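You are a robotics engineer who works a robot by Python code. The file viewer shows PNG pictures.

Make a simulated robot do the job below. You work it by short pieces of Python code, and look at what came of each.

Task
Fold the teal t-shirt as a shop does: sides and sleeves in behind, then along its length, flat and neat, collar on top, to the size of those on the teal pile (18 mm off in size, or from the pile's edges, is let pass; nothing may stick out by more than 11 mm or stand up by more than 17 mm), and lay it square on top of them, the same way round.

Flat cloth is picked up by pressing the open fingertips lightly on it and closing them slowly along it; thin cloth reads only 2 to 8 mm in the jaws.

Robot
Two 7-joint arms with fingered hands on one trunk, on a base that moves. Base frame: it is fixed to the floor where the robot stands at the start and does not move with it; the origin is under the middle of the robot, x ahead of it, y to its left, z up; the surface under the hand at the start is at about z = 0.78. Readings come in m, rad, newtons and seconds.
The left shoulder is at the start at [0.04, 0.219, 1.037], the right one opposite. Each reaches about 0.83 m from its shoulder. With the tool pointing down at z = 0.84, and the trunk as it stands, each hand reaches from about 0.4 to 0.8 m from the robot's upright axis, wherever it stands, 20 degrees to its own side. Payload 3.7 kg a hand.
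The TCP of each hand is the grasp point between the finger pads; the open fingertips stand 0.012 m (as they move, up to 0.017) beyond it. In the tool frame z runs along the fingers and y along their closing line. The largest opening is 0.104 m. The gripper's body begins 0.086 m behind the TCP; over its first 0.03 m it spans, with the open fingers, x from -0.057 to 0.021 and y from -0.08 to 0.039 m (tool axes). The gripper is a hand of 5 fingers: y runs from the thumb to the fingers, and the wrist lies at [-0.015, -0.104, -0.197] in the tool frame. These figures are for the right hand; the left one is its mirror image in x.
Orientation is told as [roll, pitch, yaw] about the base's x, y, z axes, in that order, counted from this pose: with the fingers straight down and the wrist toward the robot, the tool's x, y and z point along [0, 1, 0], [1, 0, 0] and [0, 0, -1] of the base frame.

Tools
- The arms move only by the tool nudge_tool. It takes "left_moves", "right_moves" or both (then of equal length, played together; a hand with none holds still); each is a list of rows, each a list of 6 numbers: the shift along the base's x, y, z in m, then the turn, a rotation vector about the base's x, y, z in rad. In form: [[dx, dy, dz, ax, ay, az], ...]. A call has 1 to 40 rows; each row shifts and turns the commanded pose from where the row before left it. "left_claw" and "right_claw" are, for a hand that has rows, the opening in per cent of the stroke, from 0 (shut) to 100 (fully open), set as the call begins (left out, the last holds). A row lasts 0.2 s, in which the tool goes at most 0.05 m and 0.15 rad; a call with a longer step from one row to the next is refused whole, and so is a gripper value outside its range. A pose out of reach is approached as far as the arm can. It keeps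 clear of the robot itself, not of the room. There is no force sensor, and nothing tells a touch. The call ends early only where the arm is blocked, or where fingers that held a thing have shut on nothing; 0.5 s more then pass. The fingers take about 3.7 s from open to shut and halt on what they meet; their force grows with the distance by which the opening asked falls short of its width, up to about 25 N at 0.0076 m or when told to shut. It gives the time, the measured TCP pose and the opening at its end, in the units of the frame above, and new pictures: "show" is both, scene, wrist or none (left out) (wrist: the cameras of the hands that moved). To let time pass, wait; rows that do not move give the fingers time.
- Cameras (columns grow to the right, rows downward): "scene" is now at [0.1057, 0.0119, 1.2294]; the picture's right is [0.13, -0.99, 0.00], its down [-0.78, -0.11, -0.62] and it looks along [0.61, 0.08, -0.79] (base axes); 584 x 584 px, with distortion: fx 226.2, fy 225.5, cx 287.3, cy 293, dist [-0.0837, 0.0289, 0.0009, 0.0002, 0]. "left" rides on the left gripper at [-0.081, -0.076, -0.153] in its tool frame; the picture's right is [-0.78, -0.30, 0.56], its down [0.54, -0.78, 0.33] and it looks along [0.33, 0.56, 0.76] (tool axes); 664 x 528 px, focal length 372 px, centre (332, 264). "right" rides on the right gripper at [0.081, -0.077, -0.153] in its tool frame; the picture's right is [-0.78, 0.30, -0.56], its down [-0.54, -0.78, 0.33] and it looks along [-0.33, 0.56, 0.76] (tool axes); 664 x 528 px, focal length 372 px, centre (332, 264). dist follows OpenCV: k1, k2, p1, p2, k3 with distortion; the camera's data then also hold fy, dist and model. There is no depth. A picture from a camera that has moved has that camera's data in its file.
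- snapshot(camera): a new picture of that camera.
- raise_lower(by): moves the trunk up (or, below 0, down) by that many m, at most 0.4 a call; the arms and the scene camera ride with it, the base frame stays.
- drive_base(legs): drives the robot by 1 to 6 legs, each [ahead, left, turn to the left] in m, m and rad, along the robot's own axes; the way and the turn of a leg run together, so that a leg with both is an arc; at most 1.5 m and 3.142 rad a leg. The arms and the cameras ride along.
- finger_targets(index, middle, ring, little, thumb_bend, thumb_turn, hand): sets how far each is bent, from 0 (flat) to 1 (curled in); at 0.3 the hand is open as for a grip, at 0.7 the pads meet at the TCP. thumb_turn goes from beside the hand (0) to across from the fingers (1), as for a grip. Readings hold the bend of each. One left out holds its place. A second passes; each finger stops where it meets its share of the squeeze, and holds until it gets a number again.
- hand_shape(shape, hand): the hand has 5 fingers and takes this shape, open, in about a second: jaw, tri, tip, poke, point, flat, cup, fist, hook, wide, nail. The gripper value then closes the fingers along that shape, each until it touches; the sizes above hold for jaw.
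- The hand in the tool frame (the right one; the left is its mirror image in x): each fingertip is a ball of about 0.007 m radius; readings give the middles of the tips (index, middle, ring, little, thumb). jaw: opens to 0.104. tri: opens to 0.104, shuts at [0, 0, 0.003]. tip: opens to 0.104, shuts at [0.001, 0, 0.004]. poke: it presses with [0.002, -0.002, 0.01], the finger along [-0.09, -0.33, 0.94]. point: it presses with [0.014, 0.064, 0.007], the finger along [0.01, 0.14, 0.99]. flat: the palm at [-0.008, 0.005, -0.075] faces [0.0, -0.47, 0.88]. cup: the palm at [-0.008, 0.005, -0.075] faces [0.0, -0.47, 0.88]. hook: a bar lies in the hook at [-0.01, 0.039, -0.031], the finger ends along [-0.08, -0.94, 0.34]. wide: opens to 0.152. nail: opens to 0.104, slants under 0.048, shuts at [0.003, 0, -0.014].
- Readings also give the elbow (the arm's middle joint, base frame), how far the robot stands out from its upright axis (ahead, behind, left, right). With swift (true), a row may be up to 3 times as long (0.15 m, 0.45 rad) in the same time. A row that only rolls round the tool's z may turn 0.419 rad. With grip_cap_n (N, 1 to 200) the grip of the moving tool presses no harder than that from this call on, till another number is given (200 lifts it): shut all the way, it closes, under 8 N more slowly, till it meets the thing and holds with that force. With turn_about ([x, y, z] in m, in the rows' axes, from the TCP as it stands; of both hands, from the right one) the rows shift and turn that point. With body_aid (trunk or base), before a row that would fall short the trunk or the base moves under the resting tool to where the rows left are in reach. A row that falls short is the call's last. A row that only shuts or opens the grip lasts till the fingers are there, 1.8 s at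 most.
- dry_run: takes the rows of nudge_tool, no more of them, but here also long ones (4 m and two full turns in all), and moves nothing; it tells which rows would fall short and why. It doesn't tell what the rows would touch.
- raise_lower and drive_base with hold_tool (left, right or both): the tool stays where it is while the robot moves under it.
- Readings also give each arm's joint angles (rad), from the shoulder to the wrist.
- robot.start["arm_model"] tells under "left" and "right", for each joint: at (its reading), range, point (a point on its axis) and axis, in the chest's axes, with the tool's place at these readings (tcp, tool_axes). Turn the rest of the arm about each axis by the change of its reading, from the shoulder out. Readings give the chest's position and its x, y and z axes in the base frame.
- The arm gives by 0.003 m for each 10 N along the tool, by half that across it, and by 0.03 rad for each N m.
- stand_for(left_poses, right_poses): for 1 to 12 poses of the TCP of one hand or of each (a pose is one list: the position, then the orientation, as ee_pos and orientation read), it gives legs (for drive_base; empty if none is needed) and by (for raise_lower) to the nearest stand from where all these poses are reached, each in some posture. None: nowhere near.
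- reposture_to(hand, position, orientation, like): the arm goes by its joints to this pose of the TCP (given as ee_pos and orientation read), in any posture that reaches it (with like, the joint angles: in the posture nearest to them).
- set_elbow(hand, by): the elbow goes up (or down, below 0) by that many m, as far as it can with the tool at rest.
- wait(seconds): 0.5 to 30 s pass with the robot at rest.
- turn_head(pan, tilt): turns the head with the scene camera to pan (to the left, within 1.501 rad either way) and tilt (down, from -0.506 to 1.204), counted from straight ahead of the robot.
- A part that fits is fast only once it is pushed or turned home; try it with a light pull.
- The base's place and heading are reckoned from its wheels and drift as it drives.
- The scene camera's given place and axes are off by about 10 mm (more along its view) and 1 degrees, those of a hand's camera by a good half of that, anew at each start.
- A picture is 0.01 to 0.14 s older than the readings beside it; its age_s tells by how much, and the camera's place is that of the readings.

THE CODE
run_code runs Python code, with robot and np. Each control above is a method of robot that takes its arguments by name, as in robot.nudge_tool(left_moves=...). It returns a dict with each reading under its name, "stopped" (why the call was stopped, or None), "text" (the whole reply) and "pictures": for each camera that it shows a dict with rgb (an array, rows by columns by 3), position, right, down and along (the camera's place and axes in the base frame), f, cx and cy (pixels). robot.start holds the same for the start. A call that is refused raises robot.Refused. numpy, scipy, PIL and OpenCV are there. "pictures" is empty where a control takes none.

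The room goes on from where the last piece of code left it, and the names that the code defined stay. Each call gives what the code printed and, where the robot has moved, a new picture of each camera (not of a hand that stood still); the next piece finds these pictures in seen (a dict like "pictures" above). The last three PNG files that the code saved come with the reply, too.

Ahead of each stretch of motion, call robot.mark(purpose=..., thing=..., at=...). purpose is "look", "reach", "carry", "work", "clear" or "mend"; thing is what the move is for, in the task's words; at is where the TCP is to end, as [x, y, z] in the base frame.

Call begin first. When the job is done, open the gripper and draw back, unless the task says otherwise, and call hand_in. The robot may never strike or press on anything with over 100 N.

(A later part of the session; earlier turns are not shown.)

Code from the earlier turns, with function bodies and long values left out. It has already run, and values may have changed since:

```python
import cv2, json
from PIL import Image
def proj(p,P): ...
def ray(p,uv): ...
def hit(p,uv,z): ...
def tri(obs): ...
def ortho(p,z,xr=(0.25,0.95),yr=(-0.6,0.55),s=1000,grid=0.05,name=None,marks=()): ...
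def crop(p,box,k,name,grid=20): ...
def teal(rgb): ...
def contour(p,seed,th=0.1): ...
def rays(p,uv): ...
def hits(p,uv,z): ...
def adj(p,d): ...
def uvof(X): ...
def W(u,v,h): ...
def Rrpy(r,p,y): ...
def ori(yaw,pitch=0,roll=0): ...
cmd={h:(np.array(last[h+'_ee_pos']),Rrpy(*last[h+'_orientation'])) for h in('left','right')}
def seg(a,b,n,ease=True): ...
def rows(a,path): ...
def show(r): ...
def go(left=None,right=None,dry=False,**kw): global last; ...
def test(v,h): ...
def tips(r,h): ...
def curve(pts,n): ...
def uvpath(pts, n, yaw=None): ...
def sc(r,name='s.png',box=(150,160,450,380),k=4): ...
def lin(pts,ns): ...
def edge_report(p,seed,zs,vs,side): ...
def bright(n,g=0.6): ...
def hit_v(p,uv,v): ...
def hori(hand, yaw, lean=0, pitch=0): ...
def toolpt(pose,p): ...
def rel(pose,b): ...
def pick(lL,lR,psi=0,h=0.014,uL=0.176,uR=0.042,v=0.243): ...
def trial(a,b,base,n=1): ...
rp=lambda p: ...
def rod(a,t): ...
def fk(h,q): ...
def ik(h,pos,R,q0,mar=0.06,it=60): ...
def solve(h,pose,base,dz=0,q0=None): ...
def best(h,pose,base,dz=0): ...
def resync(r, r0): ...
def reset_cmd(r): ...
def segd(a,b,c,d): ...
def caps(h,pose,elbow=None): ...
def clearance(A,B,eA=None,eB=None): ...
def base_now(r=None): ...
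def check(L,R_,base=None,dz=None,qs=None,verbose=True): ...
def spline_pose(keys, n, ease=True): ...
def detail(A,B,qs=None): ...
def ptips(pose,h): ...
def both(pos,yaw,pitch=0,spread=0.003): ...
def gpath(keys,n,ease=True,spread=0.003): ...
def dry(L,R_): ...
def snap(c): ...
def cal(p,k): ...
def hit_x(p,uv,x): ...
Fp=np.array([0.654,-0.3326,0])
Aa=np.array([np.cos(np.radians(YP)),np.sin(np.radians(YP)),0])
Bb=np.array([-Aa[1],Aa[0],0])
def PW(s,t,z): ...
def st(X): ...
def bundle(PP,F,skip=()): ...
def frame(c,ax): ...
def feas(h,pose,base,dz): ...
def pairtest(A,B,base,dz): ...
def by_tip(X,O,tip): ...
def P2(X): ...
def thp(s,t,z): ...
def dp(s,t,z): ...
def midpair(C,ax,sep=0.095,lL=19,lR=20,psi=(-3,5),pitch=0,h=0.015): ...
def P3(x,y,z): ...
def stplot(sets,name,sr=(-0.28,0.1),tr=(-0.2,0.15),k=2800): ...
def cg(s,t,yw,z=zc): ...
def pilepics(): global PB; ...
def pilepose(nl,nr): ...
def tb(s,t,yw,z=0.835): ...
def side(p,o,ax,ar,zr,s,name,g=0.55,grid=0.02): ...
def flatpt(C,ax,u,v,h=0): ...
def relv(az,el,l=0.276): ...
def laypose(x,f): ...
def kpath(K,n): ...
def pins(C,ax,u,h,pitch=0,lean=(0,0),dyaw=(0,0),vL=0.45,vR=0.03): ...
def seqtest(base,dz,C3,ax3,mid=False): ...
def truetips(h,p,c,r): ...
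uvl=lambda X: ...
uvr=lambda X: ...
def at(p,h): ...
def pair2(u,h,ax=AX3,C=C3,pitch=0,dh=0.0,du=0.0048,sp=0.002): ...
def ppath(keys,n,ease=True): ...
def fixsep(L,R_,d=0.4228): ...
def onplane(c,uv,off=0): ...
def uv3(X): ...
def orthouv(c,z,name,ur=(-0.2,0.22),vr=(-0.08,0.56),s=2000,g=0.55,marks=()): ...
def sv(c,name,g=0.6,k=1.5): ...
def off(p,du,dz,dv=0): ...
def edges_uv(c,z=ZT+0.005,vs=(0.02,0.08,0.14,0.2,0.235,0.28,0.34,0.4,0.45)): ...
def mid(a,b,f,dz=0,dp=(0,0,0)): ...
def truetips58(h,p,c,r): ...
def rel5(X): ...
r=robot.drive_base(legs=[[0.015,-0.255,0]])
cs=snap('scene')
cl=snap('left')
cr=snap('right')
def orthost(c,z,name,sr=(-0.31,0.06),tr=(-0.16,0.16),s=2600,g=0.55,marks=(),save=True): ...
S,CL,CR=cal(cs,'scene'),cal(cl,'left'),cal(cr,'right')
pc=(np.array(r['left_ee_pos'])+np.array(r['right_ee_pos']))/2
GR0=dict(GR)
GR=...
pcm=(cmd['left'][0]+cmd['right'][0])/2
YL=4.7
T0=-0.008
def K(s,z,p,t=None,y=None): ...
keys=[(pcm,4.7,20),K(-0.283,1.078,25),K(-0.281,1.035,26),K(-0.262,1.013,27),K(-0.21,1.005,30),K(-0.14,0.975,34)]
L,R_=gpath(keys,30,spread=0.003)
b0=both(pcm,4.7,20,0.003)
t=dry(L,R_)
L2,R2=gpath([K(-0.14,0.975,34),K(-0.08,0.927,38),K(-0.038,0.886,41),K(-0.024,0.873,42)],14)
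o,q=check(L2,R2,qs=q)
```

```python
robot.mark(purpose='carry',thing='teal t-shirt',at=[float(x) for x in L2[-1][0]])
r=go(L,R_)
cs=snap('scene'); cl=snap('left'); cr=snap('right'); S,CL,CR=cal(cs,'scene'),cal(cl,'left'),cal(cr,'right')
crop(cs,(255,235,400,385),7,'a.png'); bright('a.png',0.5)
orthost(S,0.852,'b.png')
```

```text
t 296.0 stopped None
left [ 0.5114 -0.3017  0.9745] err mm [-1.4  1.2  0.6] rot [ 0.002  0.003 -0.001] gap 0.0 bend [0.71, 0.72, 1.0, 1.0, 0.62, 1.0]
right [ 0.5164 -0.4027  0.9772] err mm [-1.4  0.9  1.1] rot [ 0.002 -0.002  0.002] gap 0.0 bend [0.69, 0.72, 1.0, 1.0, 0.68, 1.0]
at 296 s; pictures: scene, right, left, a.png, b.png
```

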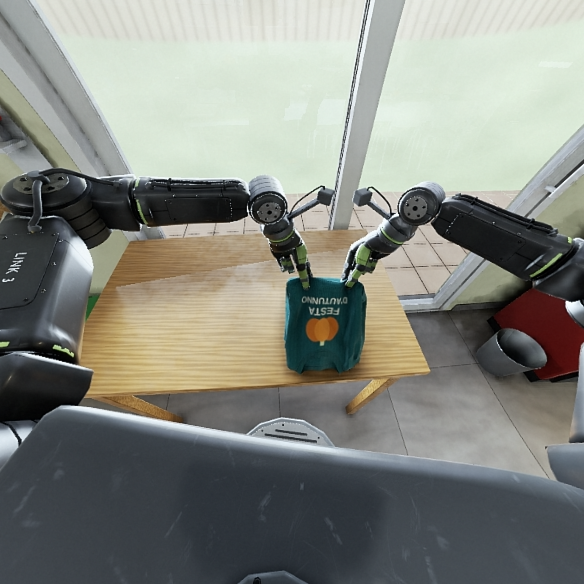

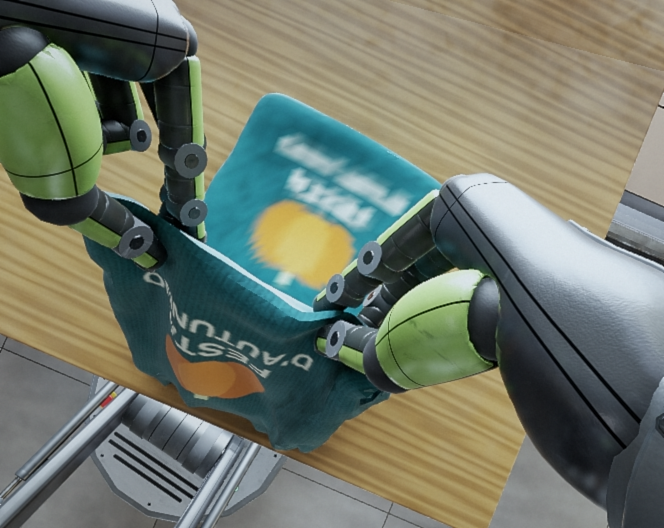

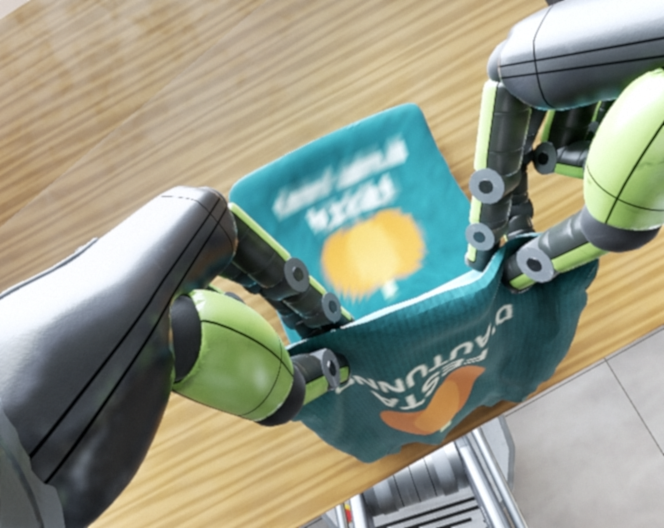

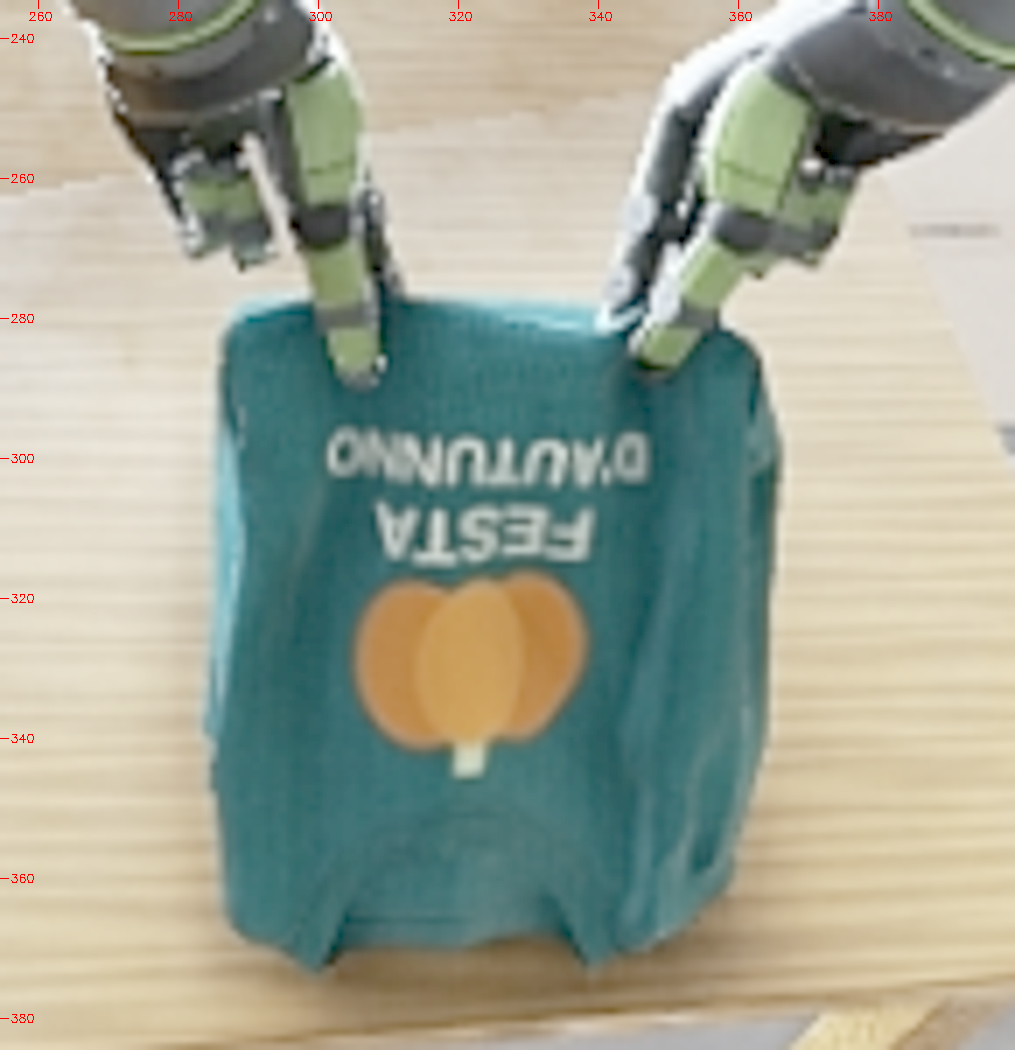

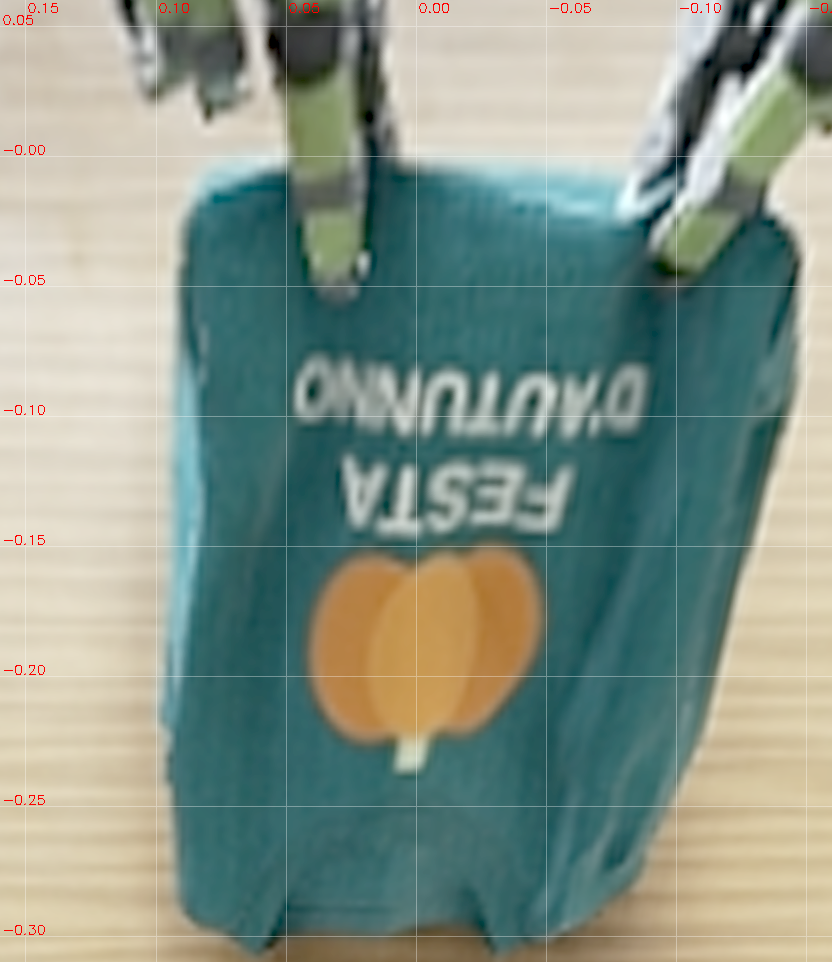

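```python
crop(cr,(230,340,420,470),6,'a.png'); bright('a.png',0.42)
crop(cl,(440,240,620,450),5,'b.png'); bright('b.png',0.55)
crop(cs,(325,320,375,380),16,'c.png'); bright('c.png',0.45)
```

```text
at 296 s; pictures: a.png, b.png, c.png
```

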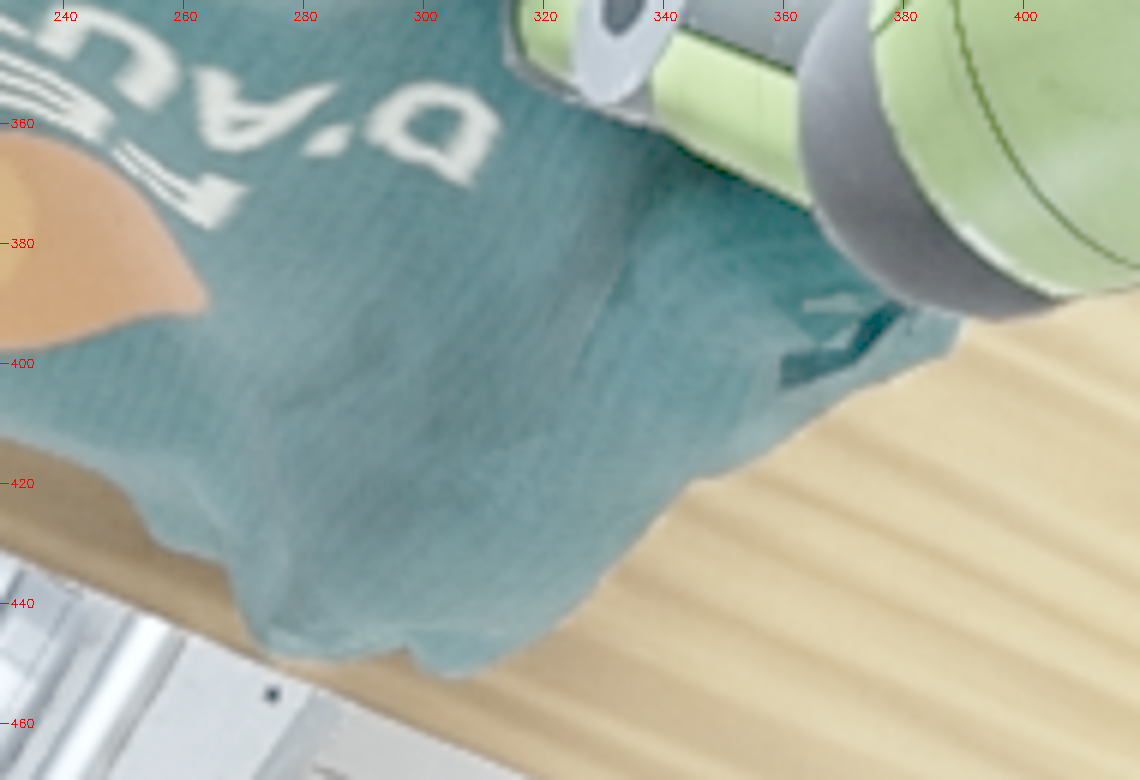

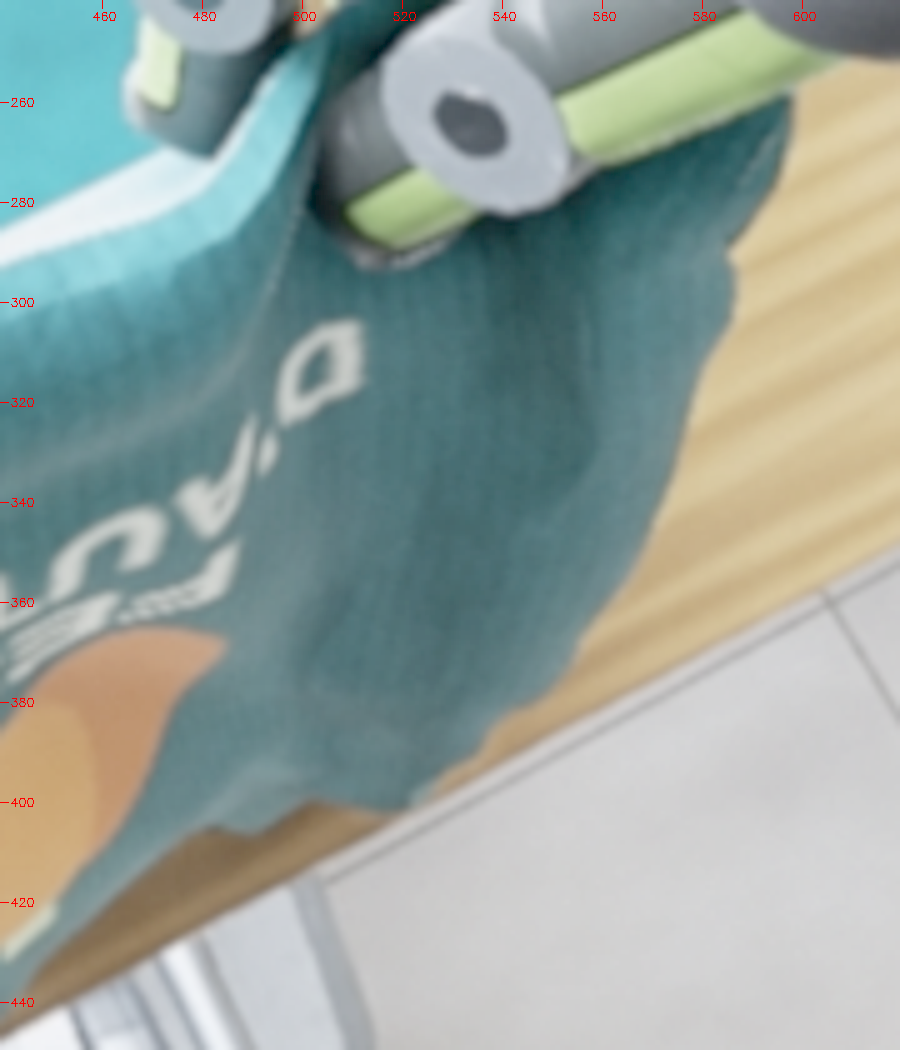

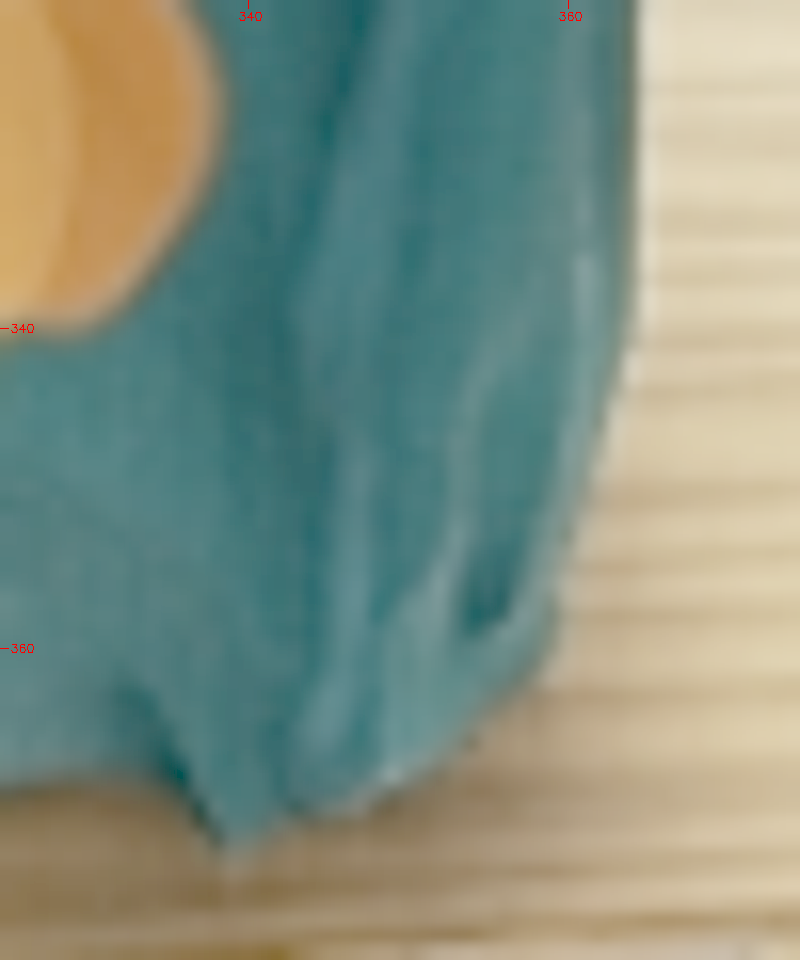

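```python
L,R_=gpath([K(-0.14,0.975,34),K(-0.08,0.927,38,-0.0065),K(-0.042,0.888,41,-0.0055),K(-0.030,0.877,42,-0.005)],16)
t=dry(L,R_); print(t)
if t.startswith('every row'):
    r=go(L,R_)
    cs=snap('scene'); cl=snap('left'); cr=snap('right'); S,CL,CR=cal(cs,'scene'),cal(cl,'left'),cal(cr,'right')
    orthost(S,0.856,'a.png'); orthost(CL,0.856,'b.png'); orthost(CR,0.856,'c.png')
```

```text
every row is in reach
t 300.4 stopped None
left [ 0.6209 -0.2888  0.8761] err mm [-1.   1.1  0.4] rot [-0.003 -0.     0.002] gap 0.0 bend [0.71, 0.72, 1.0, 1.0, 0.62, 1.0]
right [ 0.6259 -0.3891  0.8794] err mm [-1.3  1.6  1.1] rot [-0.002 -0.003 -0.003] gap 0.0 bend [0.69, 0.72, 1.0, 1.0, 0.68, 1.0]
at 300 s; pictures: scene, right, left, a.png, b.png, c.png
```

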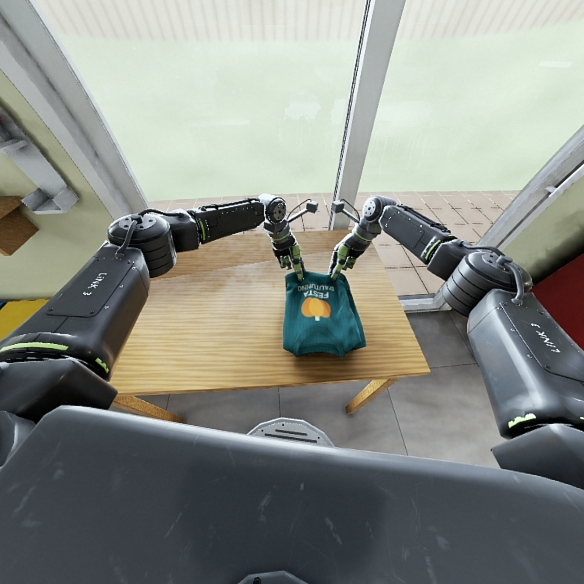

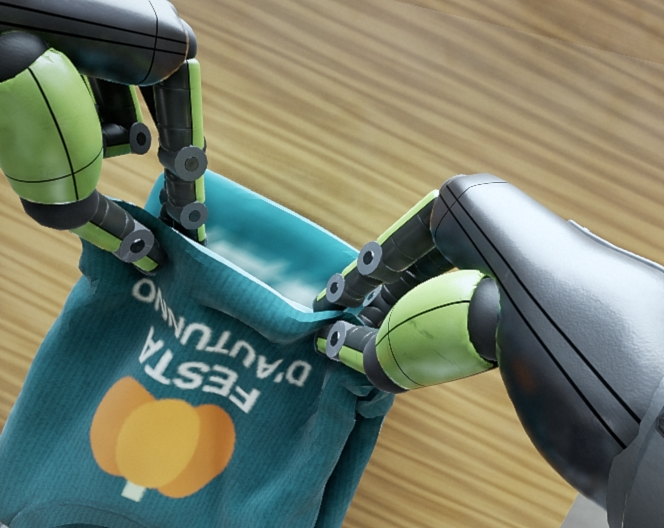

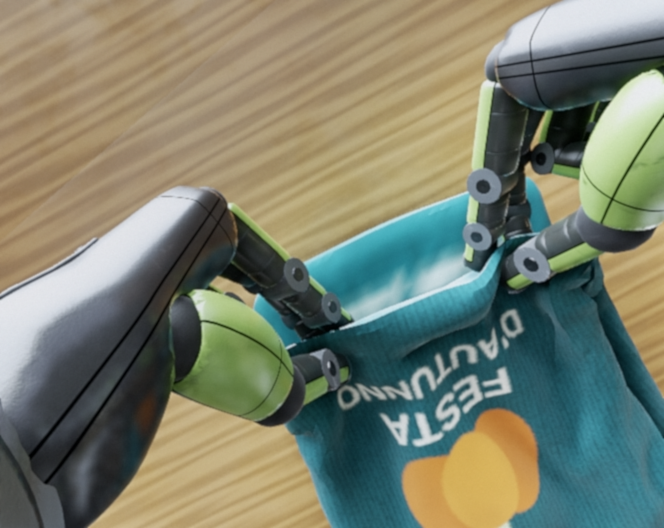

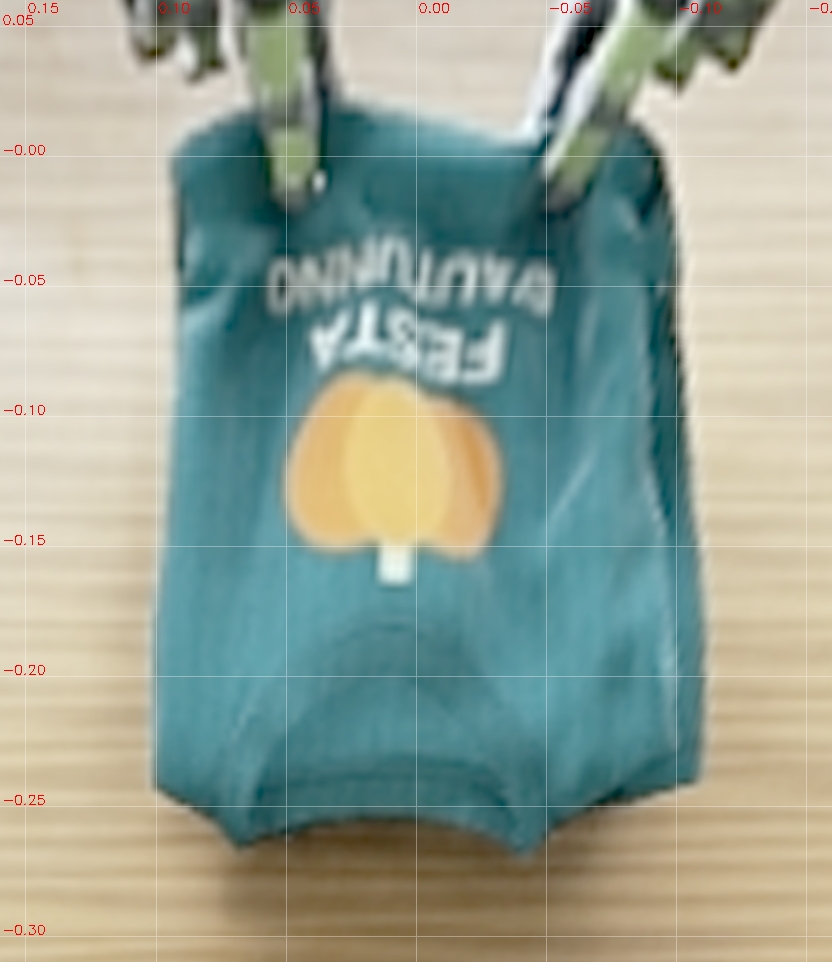

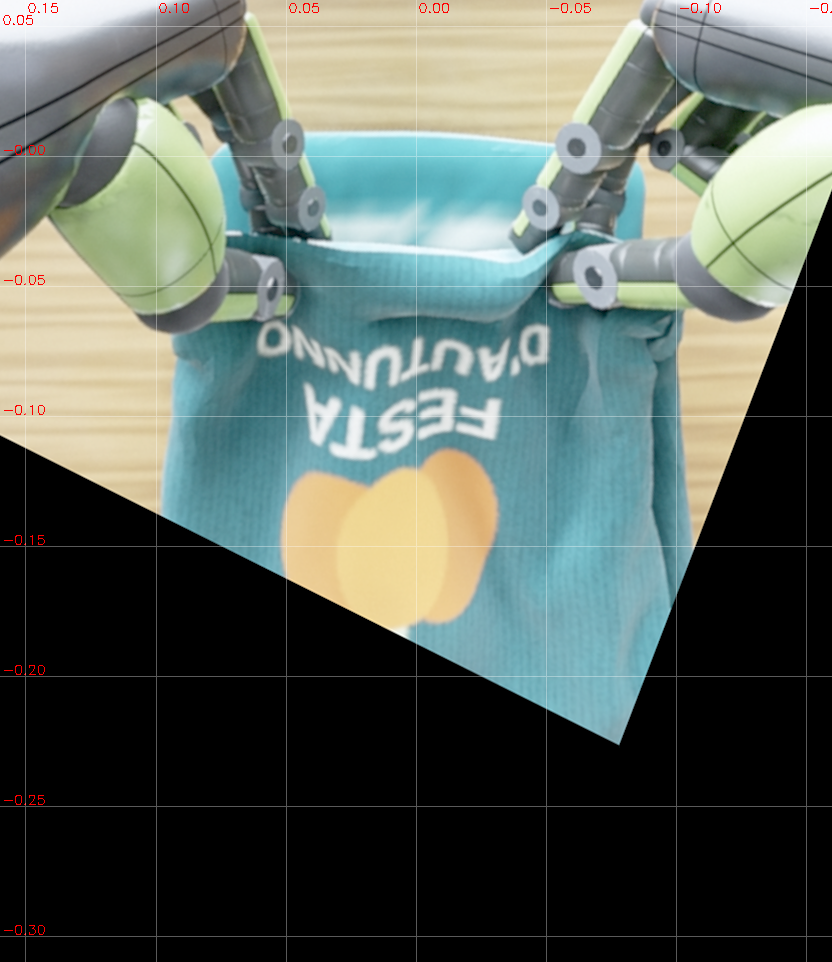

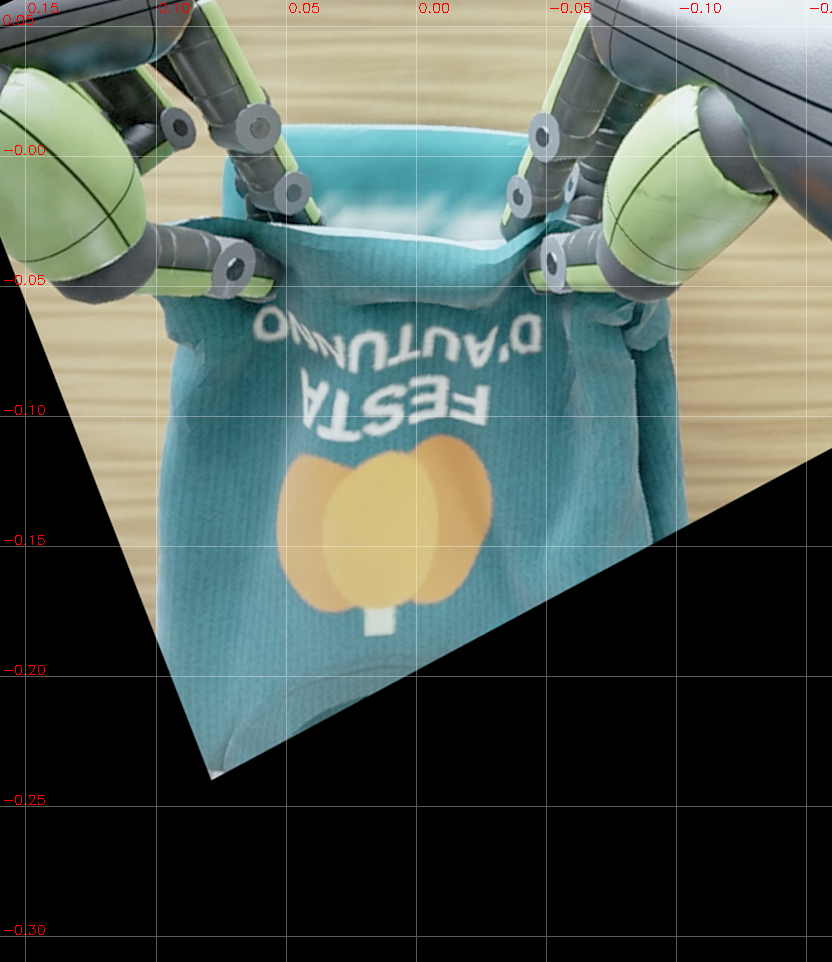

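```python
crop(cs,(270,255,380,370),9,'a.png'); bright('a.png',0.5)
crop(cr,(250,340,420,528),5,'b.png'); bright('b.png',0.45)
crop(cl,(500,220,664,480),4,'c.png'); bright('c.png',0.55)
```

```text
at 300 s; pictures: a.png, b.png, c.png
```

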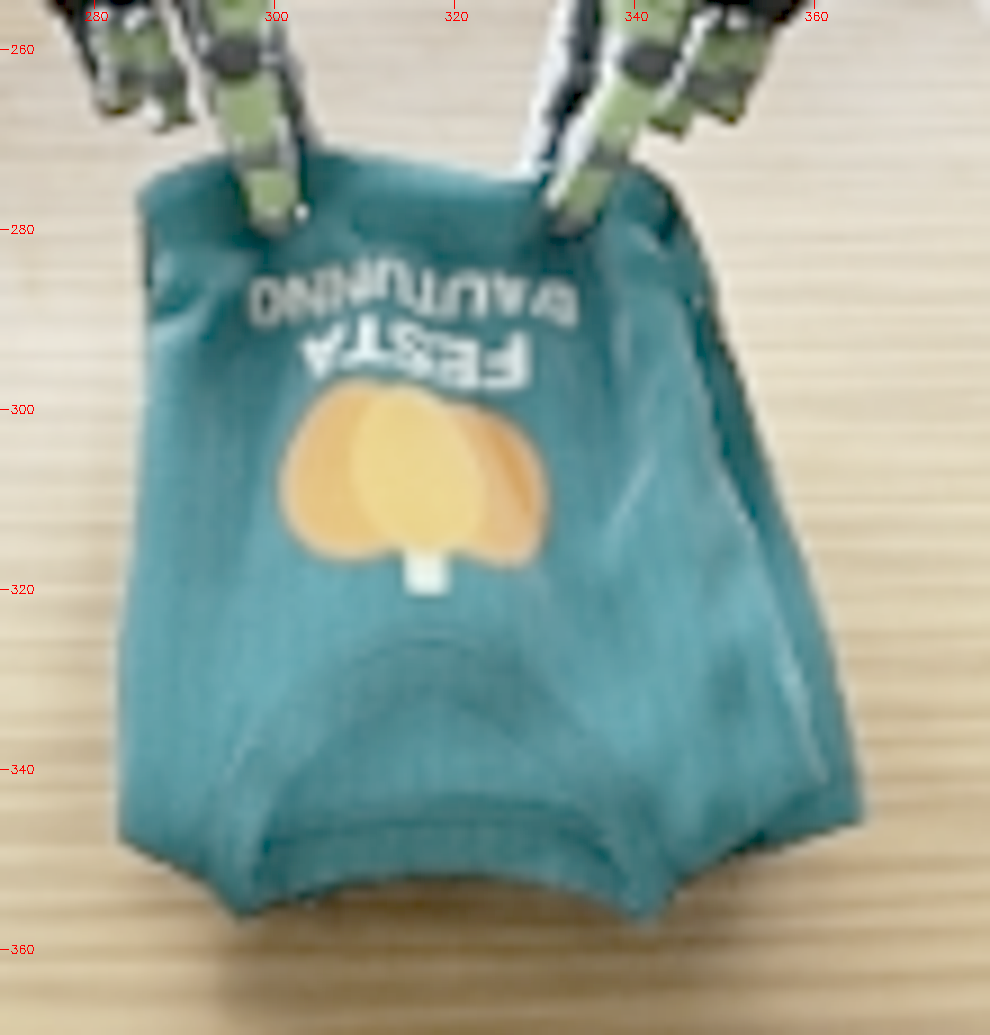

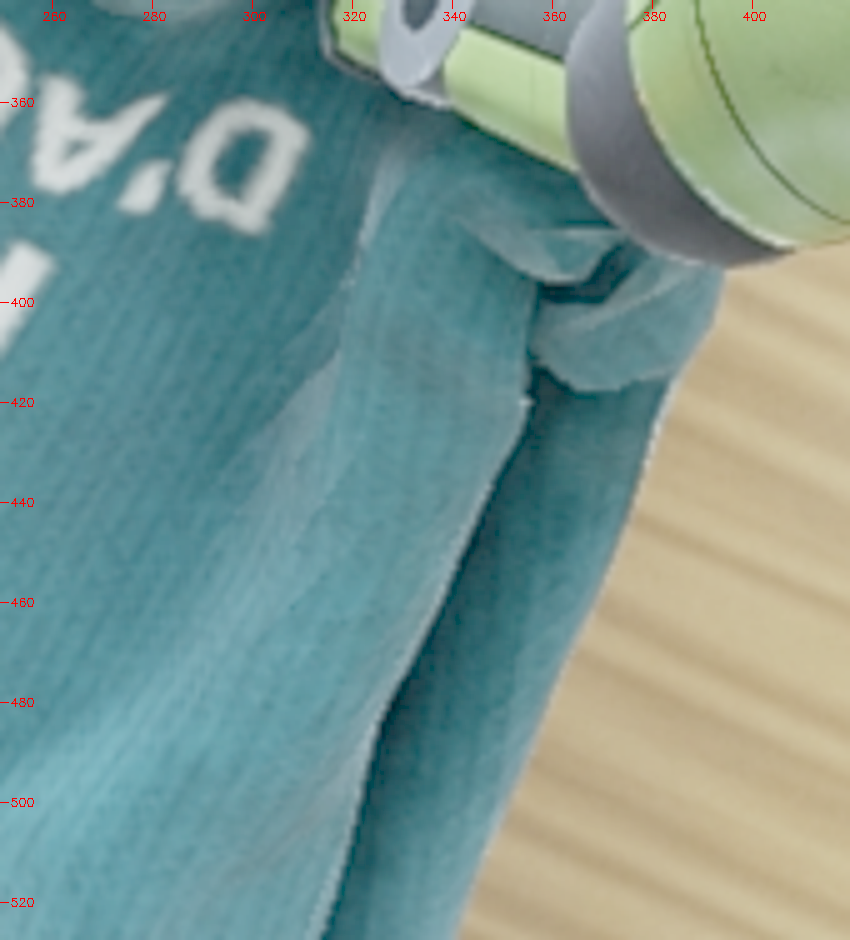

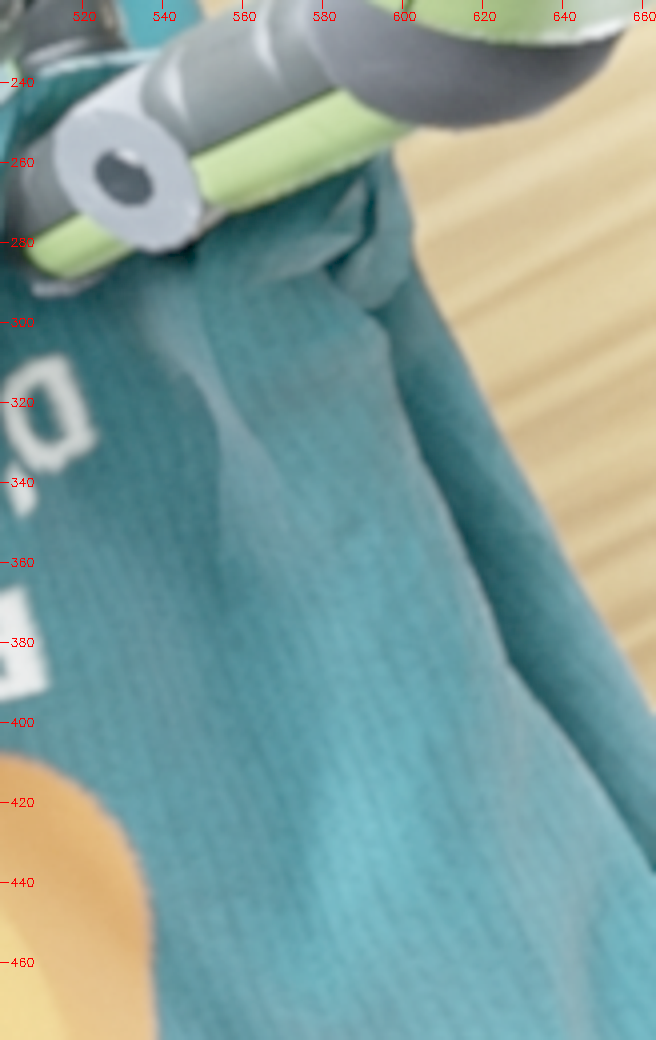

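```python
L,R_=gpath([K(-0.030,0.877,42,-0.005),K(-0.013,0.874,42,-0.007)],5)
t=dry(L,R_); print(t)
if t.startswith('every row'):
    r=go(L,R_)
    cs=snap('scene'); cl=snap('left'); cr=snap('right'); S,CL,CR=cal(cs,'scene'),cal(cl,'left'),cal(cr,'right')
    orthost(S,0.856,'a.png'); orthost(CL,0.856,'b.png'); orthost(CR,0.856,'c.png')
    for h in('left','right'): T=tips(r,h)[[0,1,4]]; print(h,st(T).round(4).tolist(),T[:,2].round(4))
```

```text
every row is in reach
t 302.6 stopped None
left [ 0.6381 -0.2894  0.8731] err mm [-0.9  1.   0.4] rot [-0.002 -0.001 -0.   ] gap 0.0 bend [0.71, 0.72, 1.0, 1.0, 0.62, 1.0]
right [ 0.6429 -0.3907  0.8766] err mm [-1.4  0.4  1.3] rot [-0.002 -0.003 -0.004] gap 0.0 bend [0.69, 0.72, 1.0, 1.0, 0.68, 1.0]
left [[-0.0141, 0.0363], [-0.0163, 0.0514], [-0.0296, 0.0484]] [0.8756 0.8681 0.8828]
right [[-0.015, -0.0461], [-0.0179, -0.0681], [-0.0269, -0.0553]] [0.8748 0.8711 0.8822]
at 303 s; pictures: scene, right, left, a.png, b.png, c.png
```

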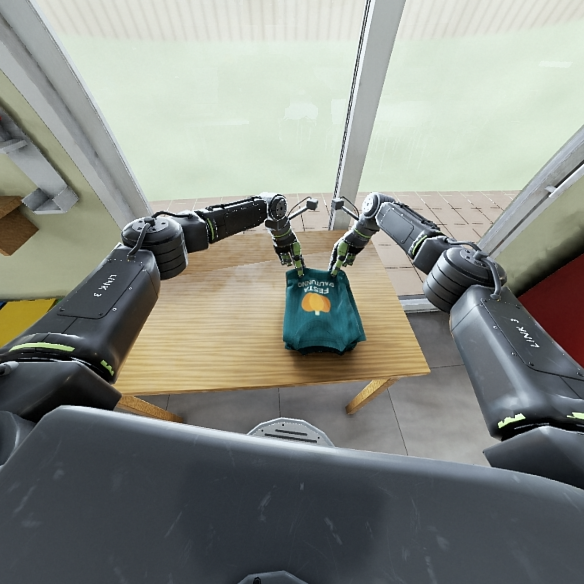

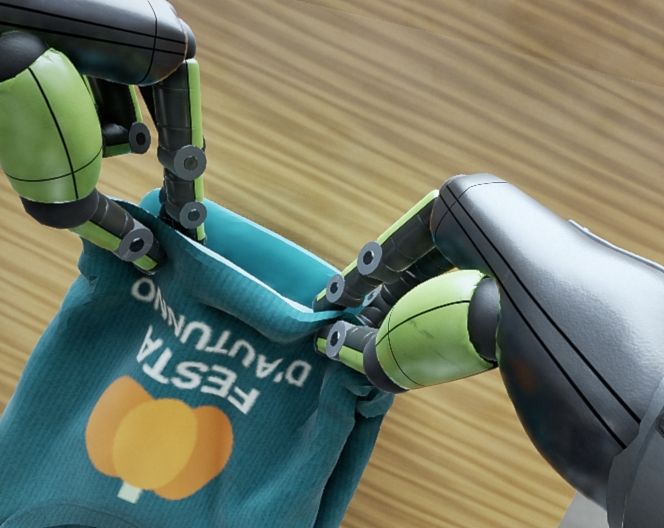

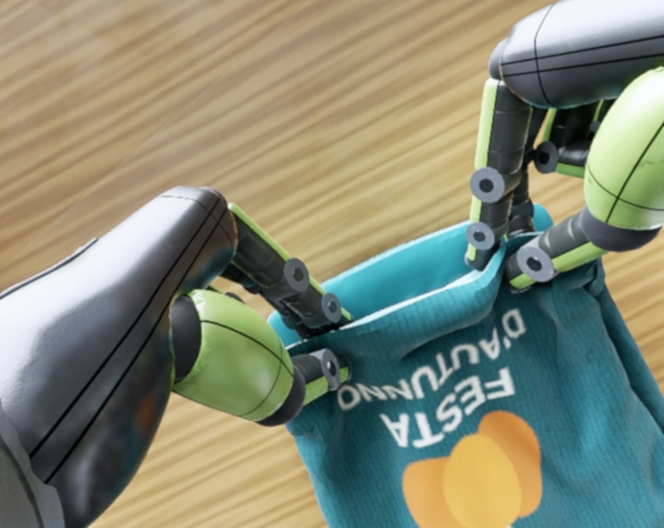

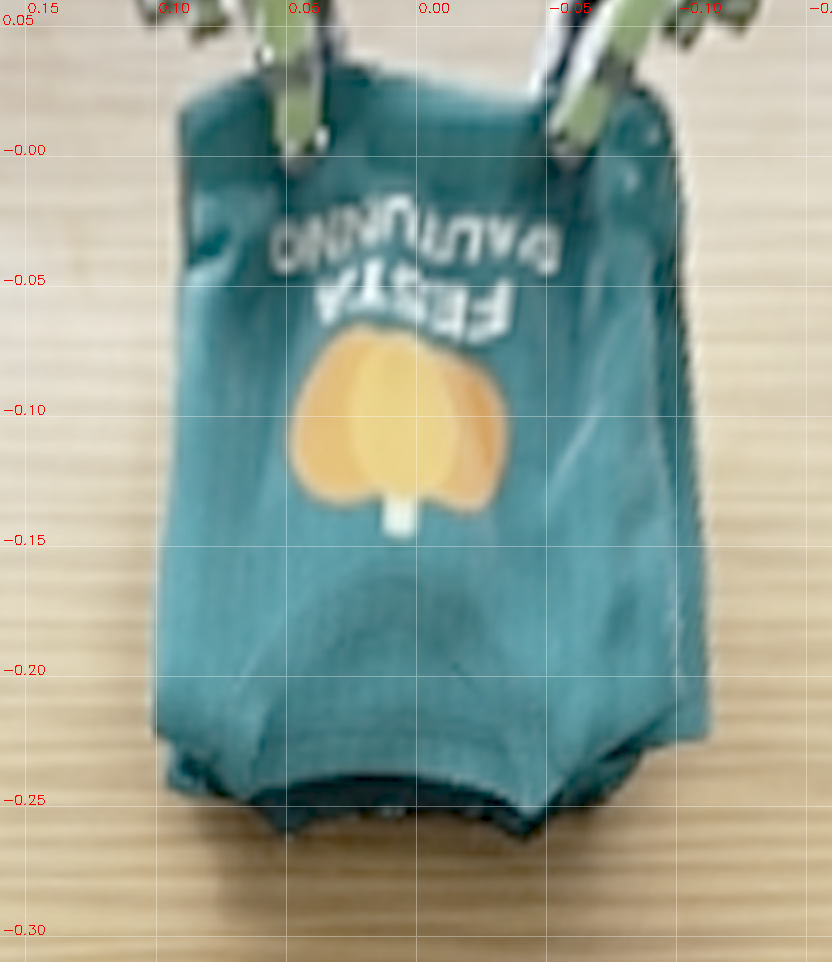

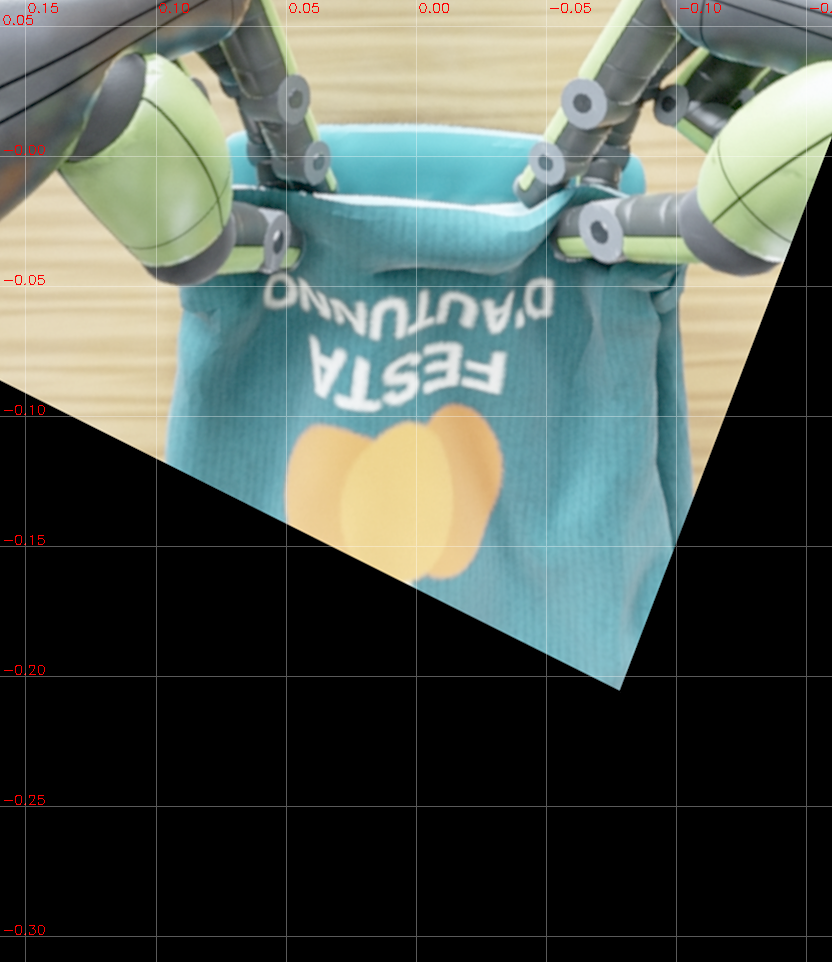

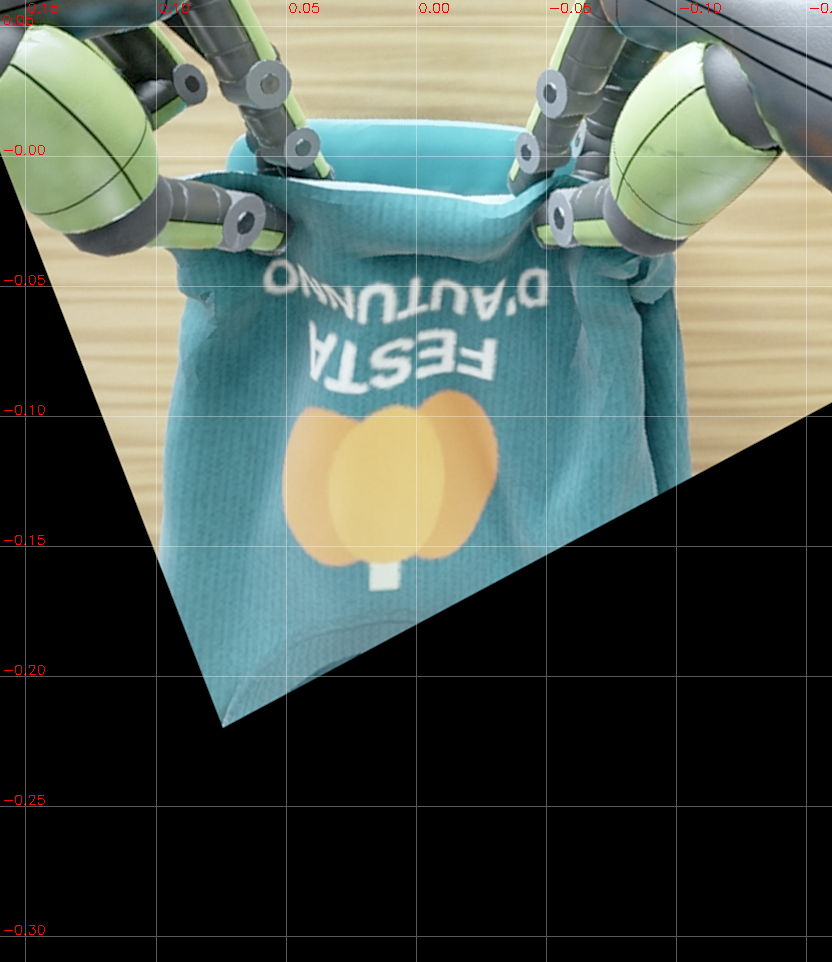

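```python
k0=K(-0.013,0.874,42,-0.007)
La,Ra=gpath([k0,K(-0.010,0.877,41,-0.007)],3,ease=False)
Lb,Rb=gpath([K(-0.010,0.877,41,-0.007),K(0.030,0.881,35,-0.007),K(0.036,0.91,30,-0.007),K(0.03,0.96,27,-0.007)],15)
L=La+Lb; R_=Ra+Rb
o,q=check(L,R_); t=dry(L,R_); print(t)
if t.startswith('every row'):
    robot.mark(purpose='clear',thing='teal t-shirt',at=[float(x) for x in L[-1][0]])
    r=go(L,R_,left_claw=32,right_claw=32)
    cs=snap('scene'); cl=snap('left'); cr=snap('right'); S,CL,CR=cal(cs,'scene'),cal(cl,'left'),cal(cr,'right')
    orthost(S,0.860,'a.png'); orthost(CL,0.860,'b.png'); orthost(CR,0.860,'c.png')
```

```text
[(0, 0, 23), (0, 0, 23), (0, 0, 23), (0, 0, 23), (0, 3, 23), (0, 7, 23), (0, 9, 23), (0, 10, 23), (0, 9, 23), (0, 5, 23), (0, 1, 23), (0, 0, 23), (0, 0, 23), (0, 0, 23), (0, 0, 23), (0, 0, 23), (0, 0, 23), (0, 0, 23)]
right hand would fall short: row 6, 7 (row 6: the arm is stretched; short by 0.008 m and 0.017 rad; another posture of the arm reaches the last pose; with body_aid the robot looks for a place from which the rows are in r
at 303 s; pictures: scene
```

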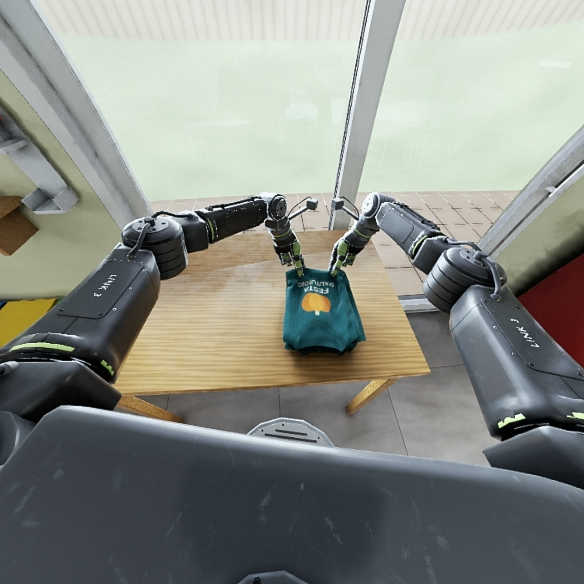

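```python
La,Ra=gpath([k0,K(-0.010,0.876,39,-0.007)],3,ease=False)
Lb,Rb=gpath([K(-0.010,0.876,39,-0.007),K(0.008,0.877,33,-0.007),K(0.028,0.881,28,-0.007),K(0.034,0.91,26,-0.007),K(0.03,0.96,26,-0.007)],15)
L=La+Lb; R_=Ra+Rb
o,q=check(L,R_); t=dry(L,R_); print(t)
if t.startswith('every row'):
    robot.mark(purpose='clear',thing='teal t-shirt',at=[float(x) for x in L[-1][0]])
    r=go(L,R_,left_claw=32,right_claw=32)
    cs=snap('scene'); cl=snap('left'); cr=snap('right'); S,CL,CR=cal(cs,'scene'),cal(cl,'left'),cal(cr,'right')
    orthost(S,0.860,'a.png'); orthost(CL,0.860,'b.png'); orthost(CR,0.860,'c.png')
```

```text
[(0, 0, 23), (0, 0, 23), (0, 0, 23), (0, 0, 23), (0, 0, 23), (0, 0, 23), (0, 0, 23), (0, 0, 23), (0, 0, 23), (0, 0, 23), (0, 0, 23), (0, 0, 23), (0, 0, 23), (0, 0, 23), (0, 0, 23), (0, 0, 23), (0, 0, 23), (0, 0, 23)]
every row is in reach
t 306.7 stopped None
left [ 0.6819 -0.2854  0.9599] err mm [-0.3  1.1  0.8] rot [ 0.002  0.001 -0.005] gap 0.0328 bend [0.57, 0.57, 0.95, 0.96, 0.58, 1.0]
right [ 0.6847 -0.387   0.9621] err mm [-2.1  0.2  1.2] rot [-0.004  0.003  0.   ] gap 0.0352 bend [0.57, 0.57, 0.95, 0.96, 0.56, 1.0]
at 307 s; pictures: scene, right, left, a.png, b.png, c.png
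```

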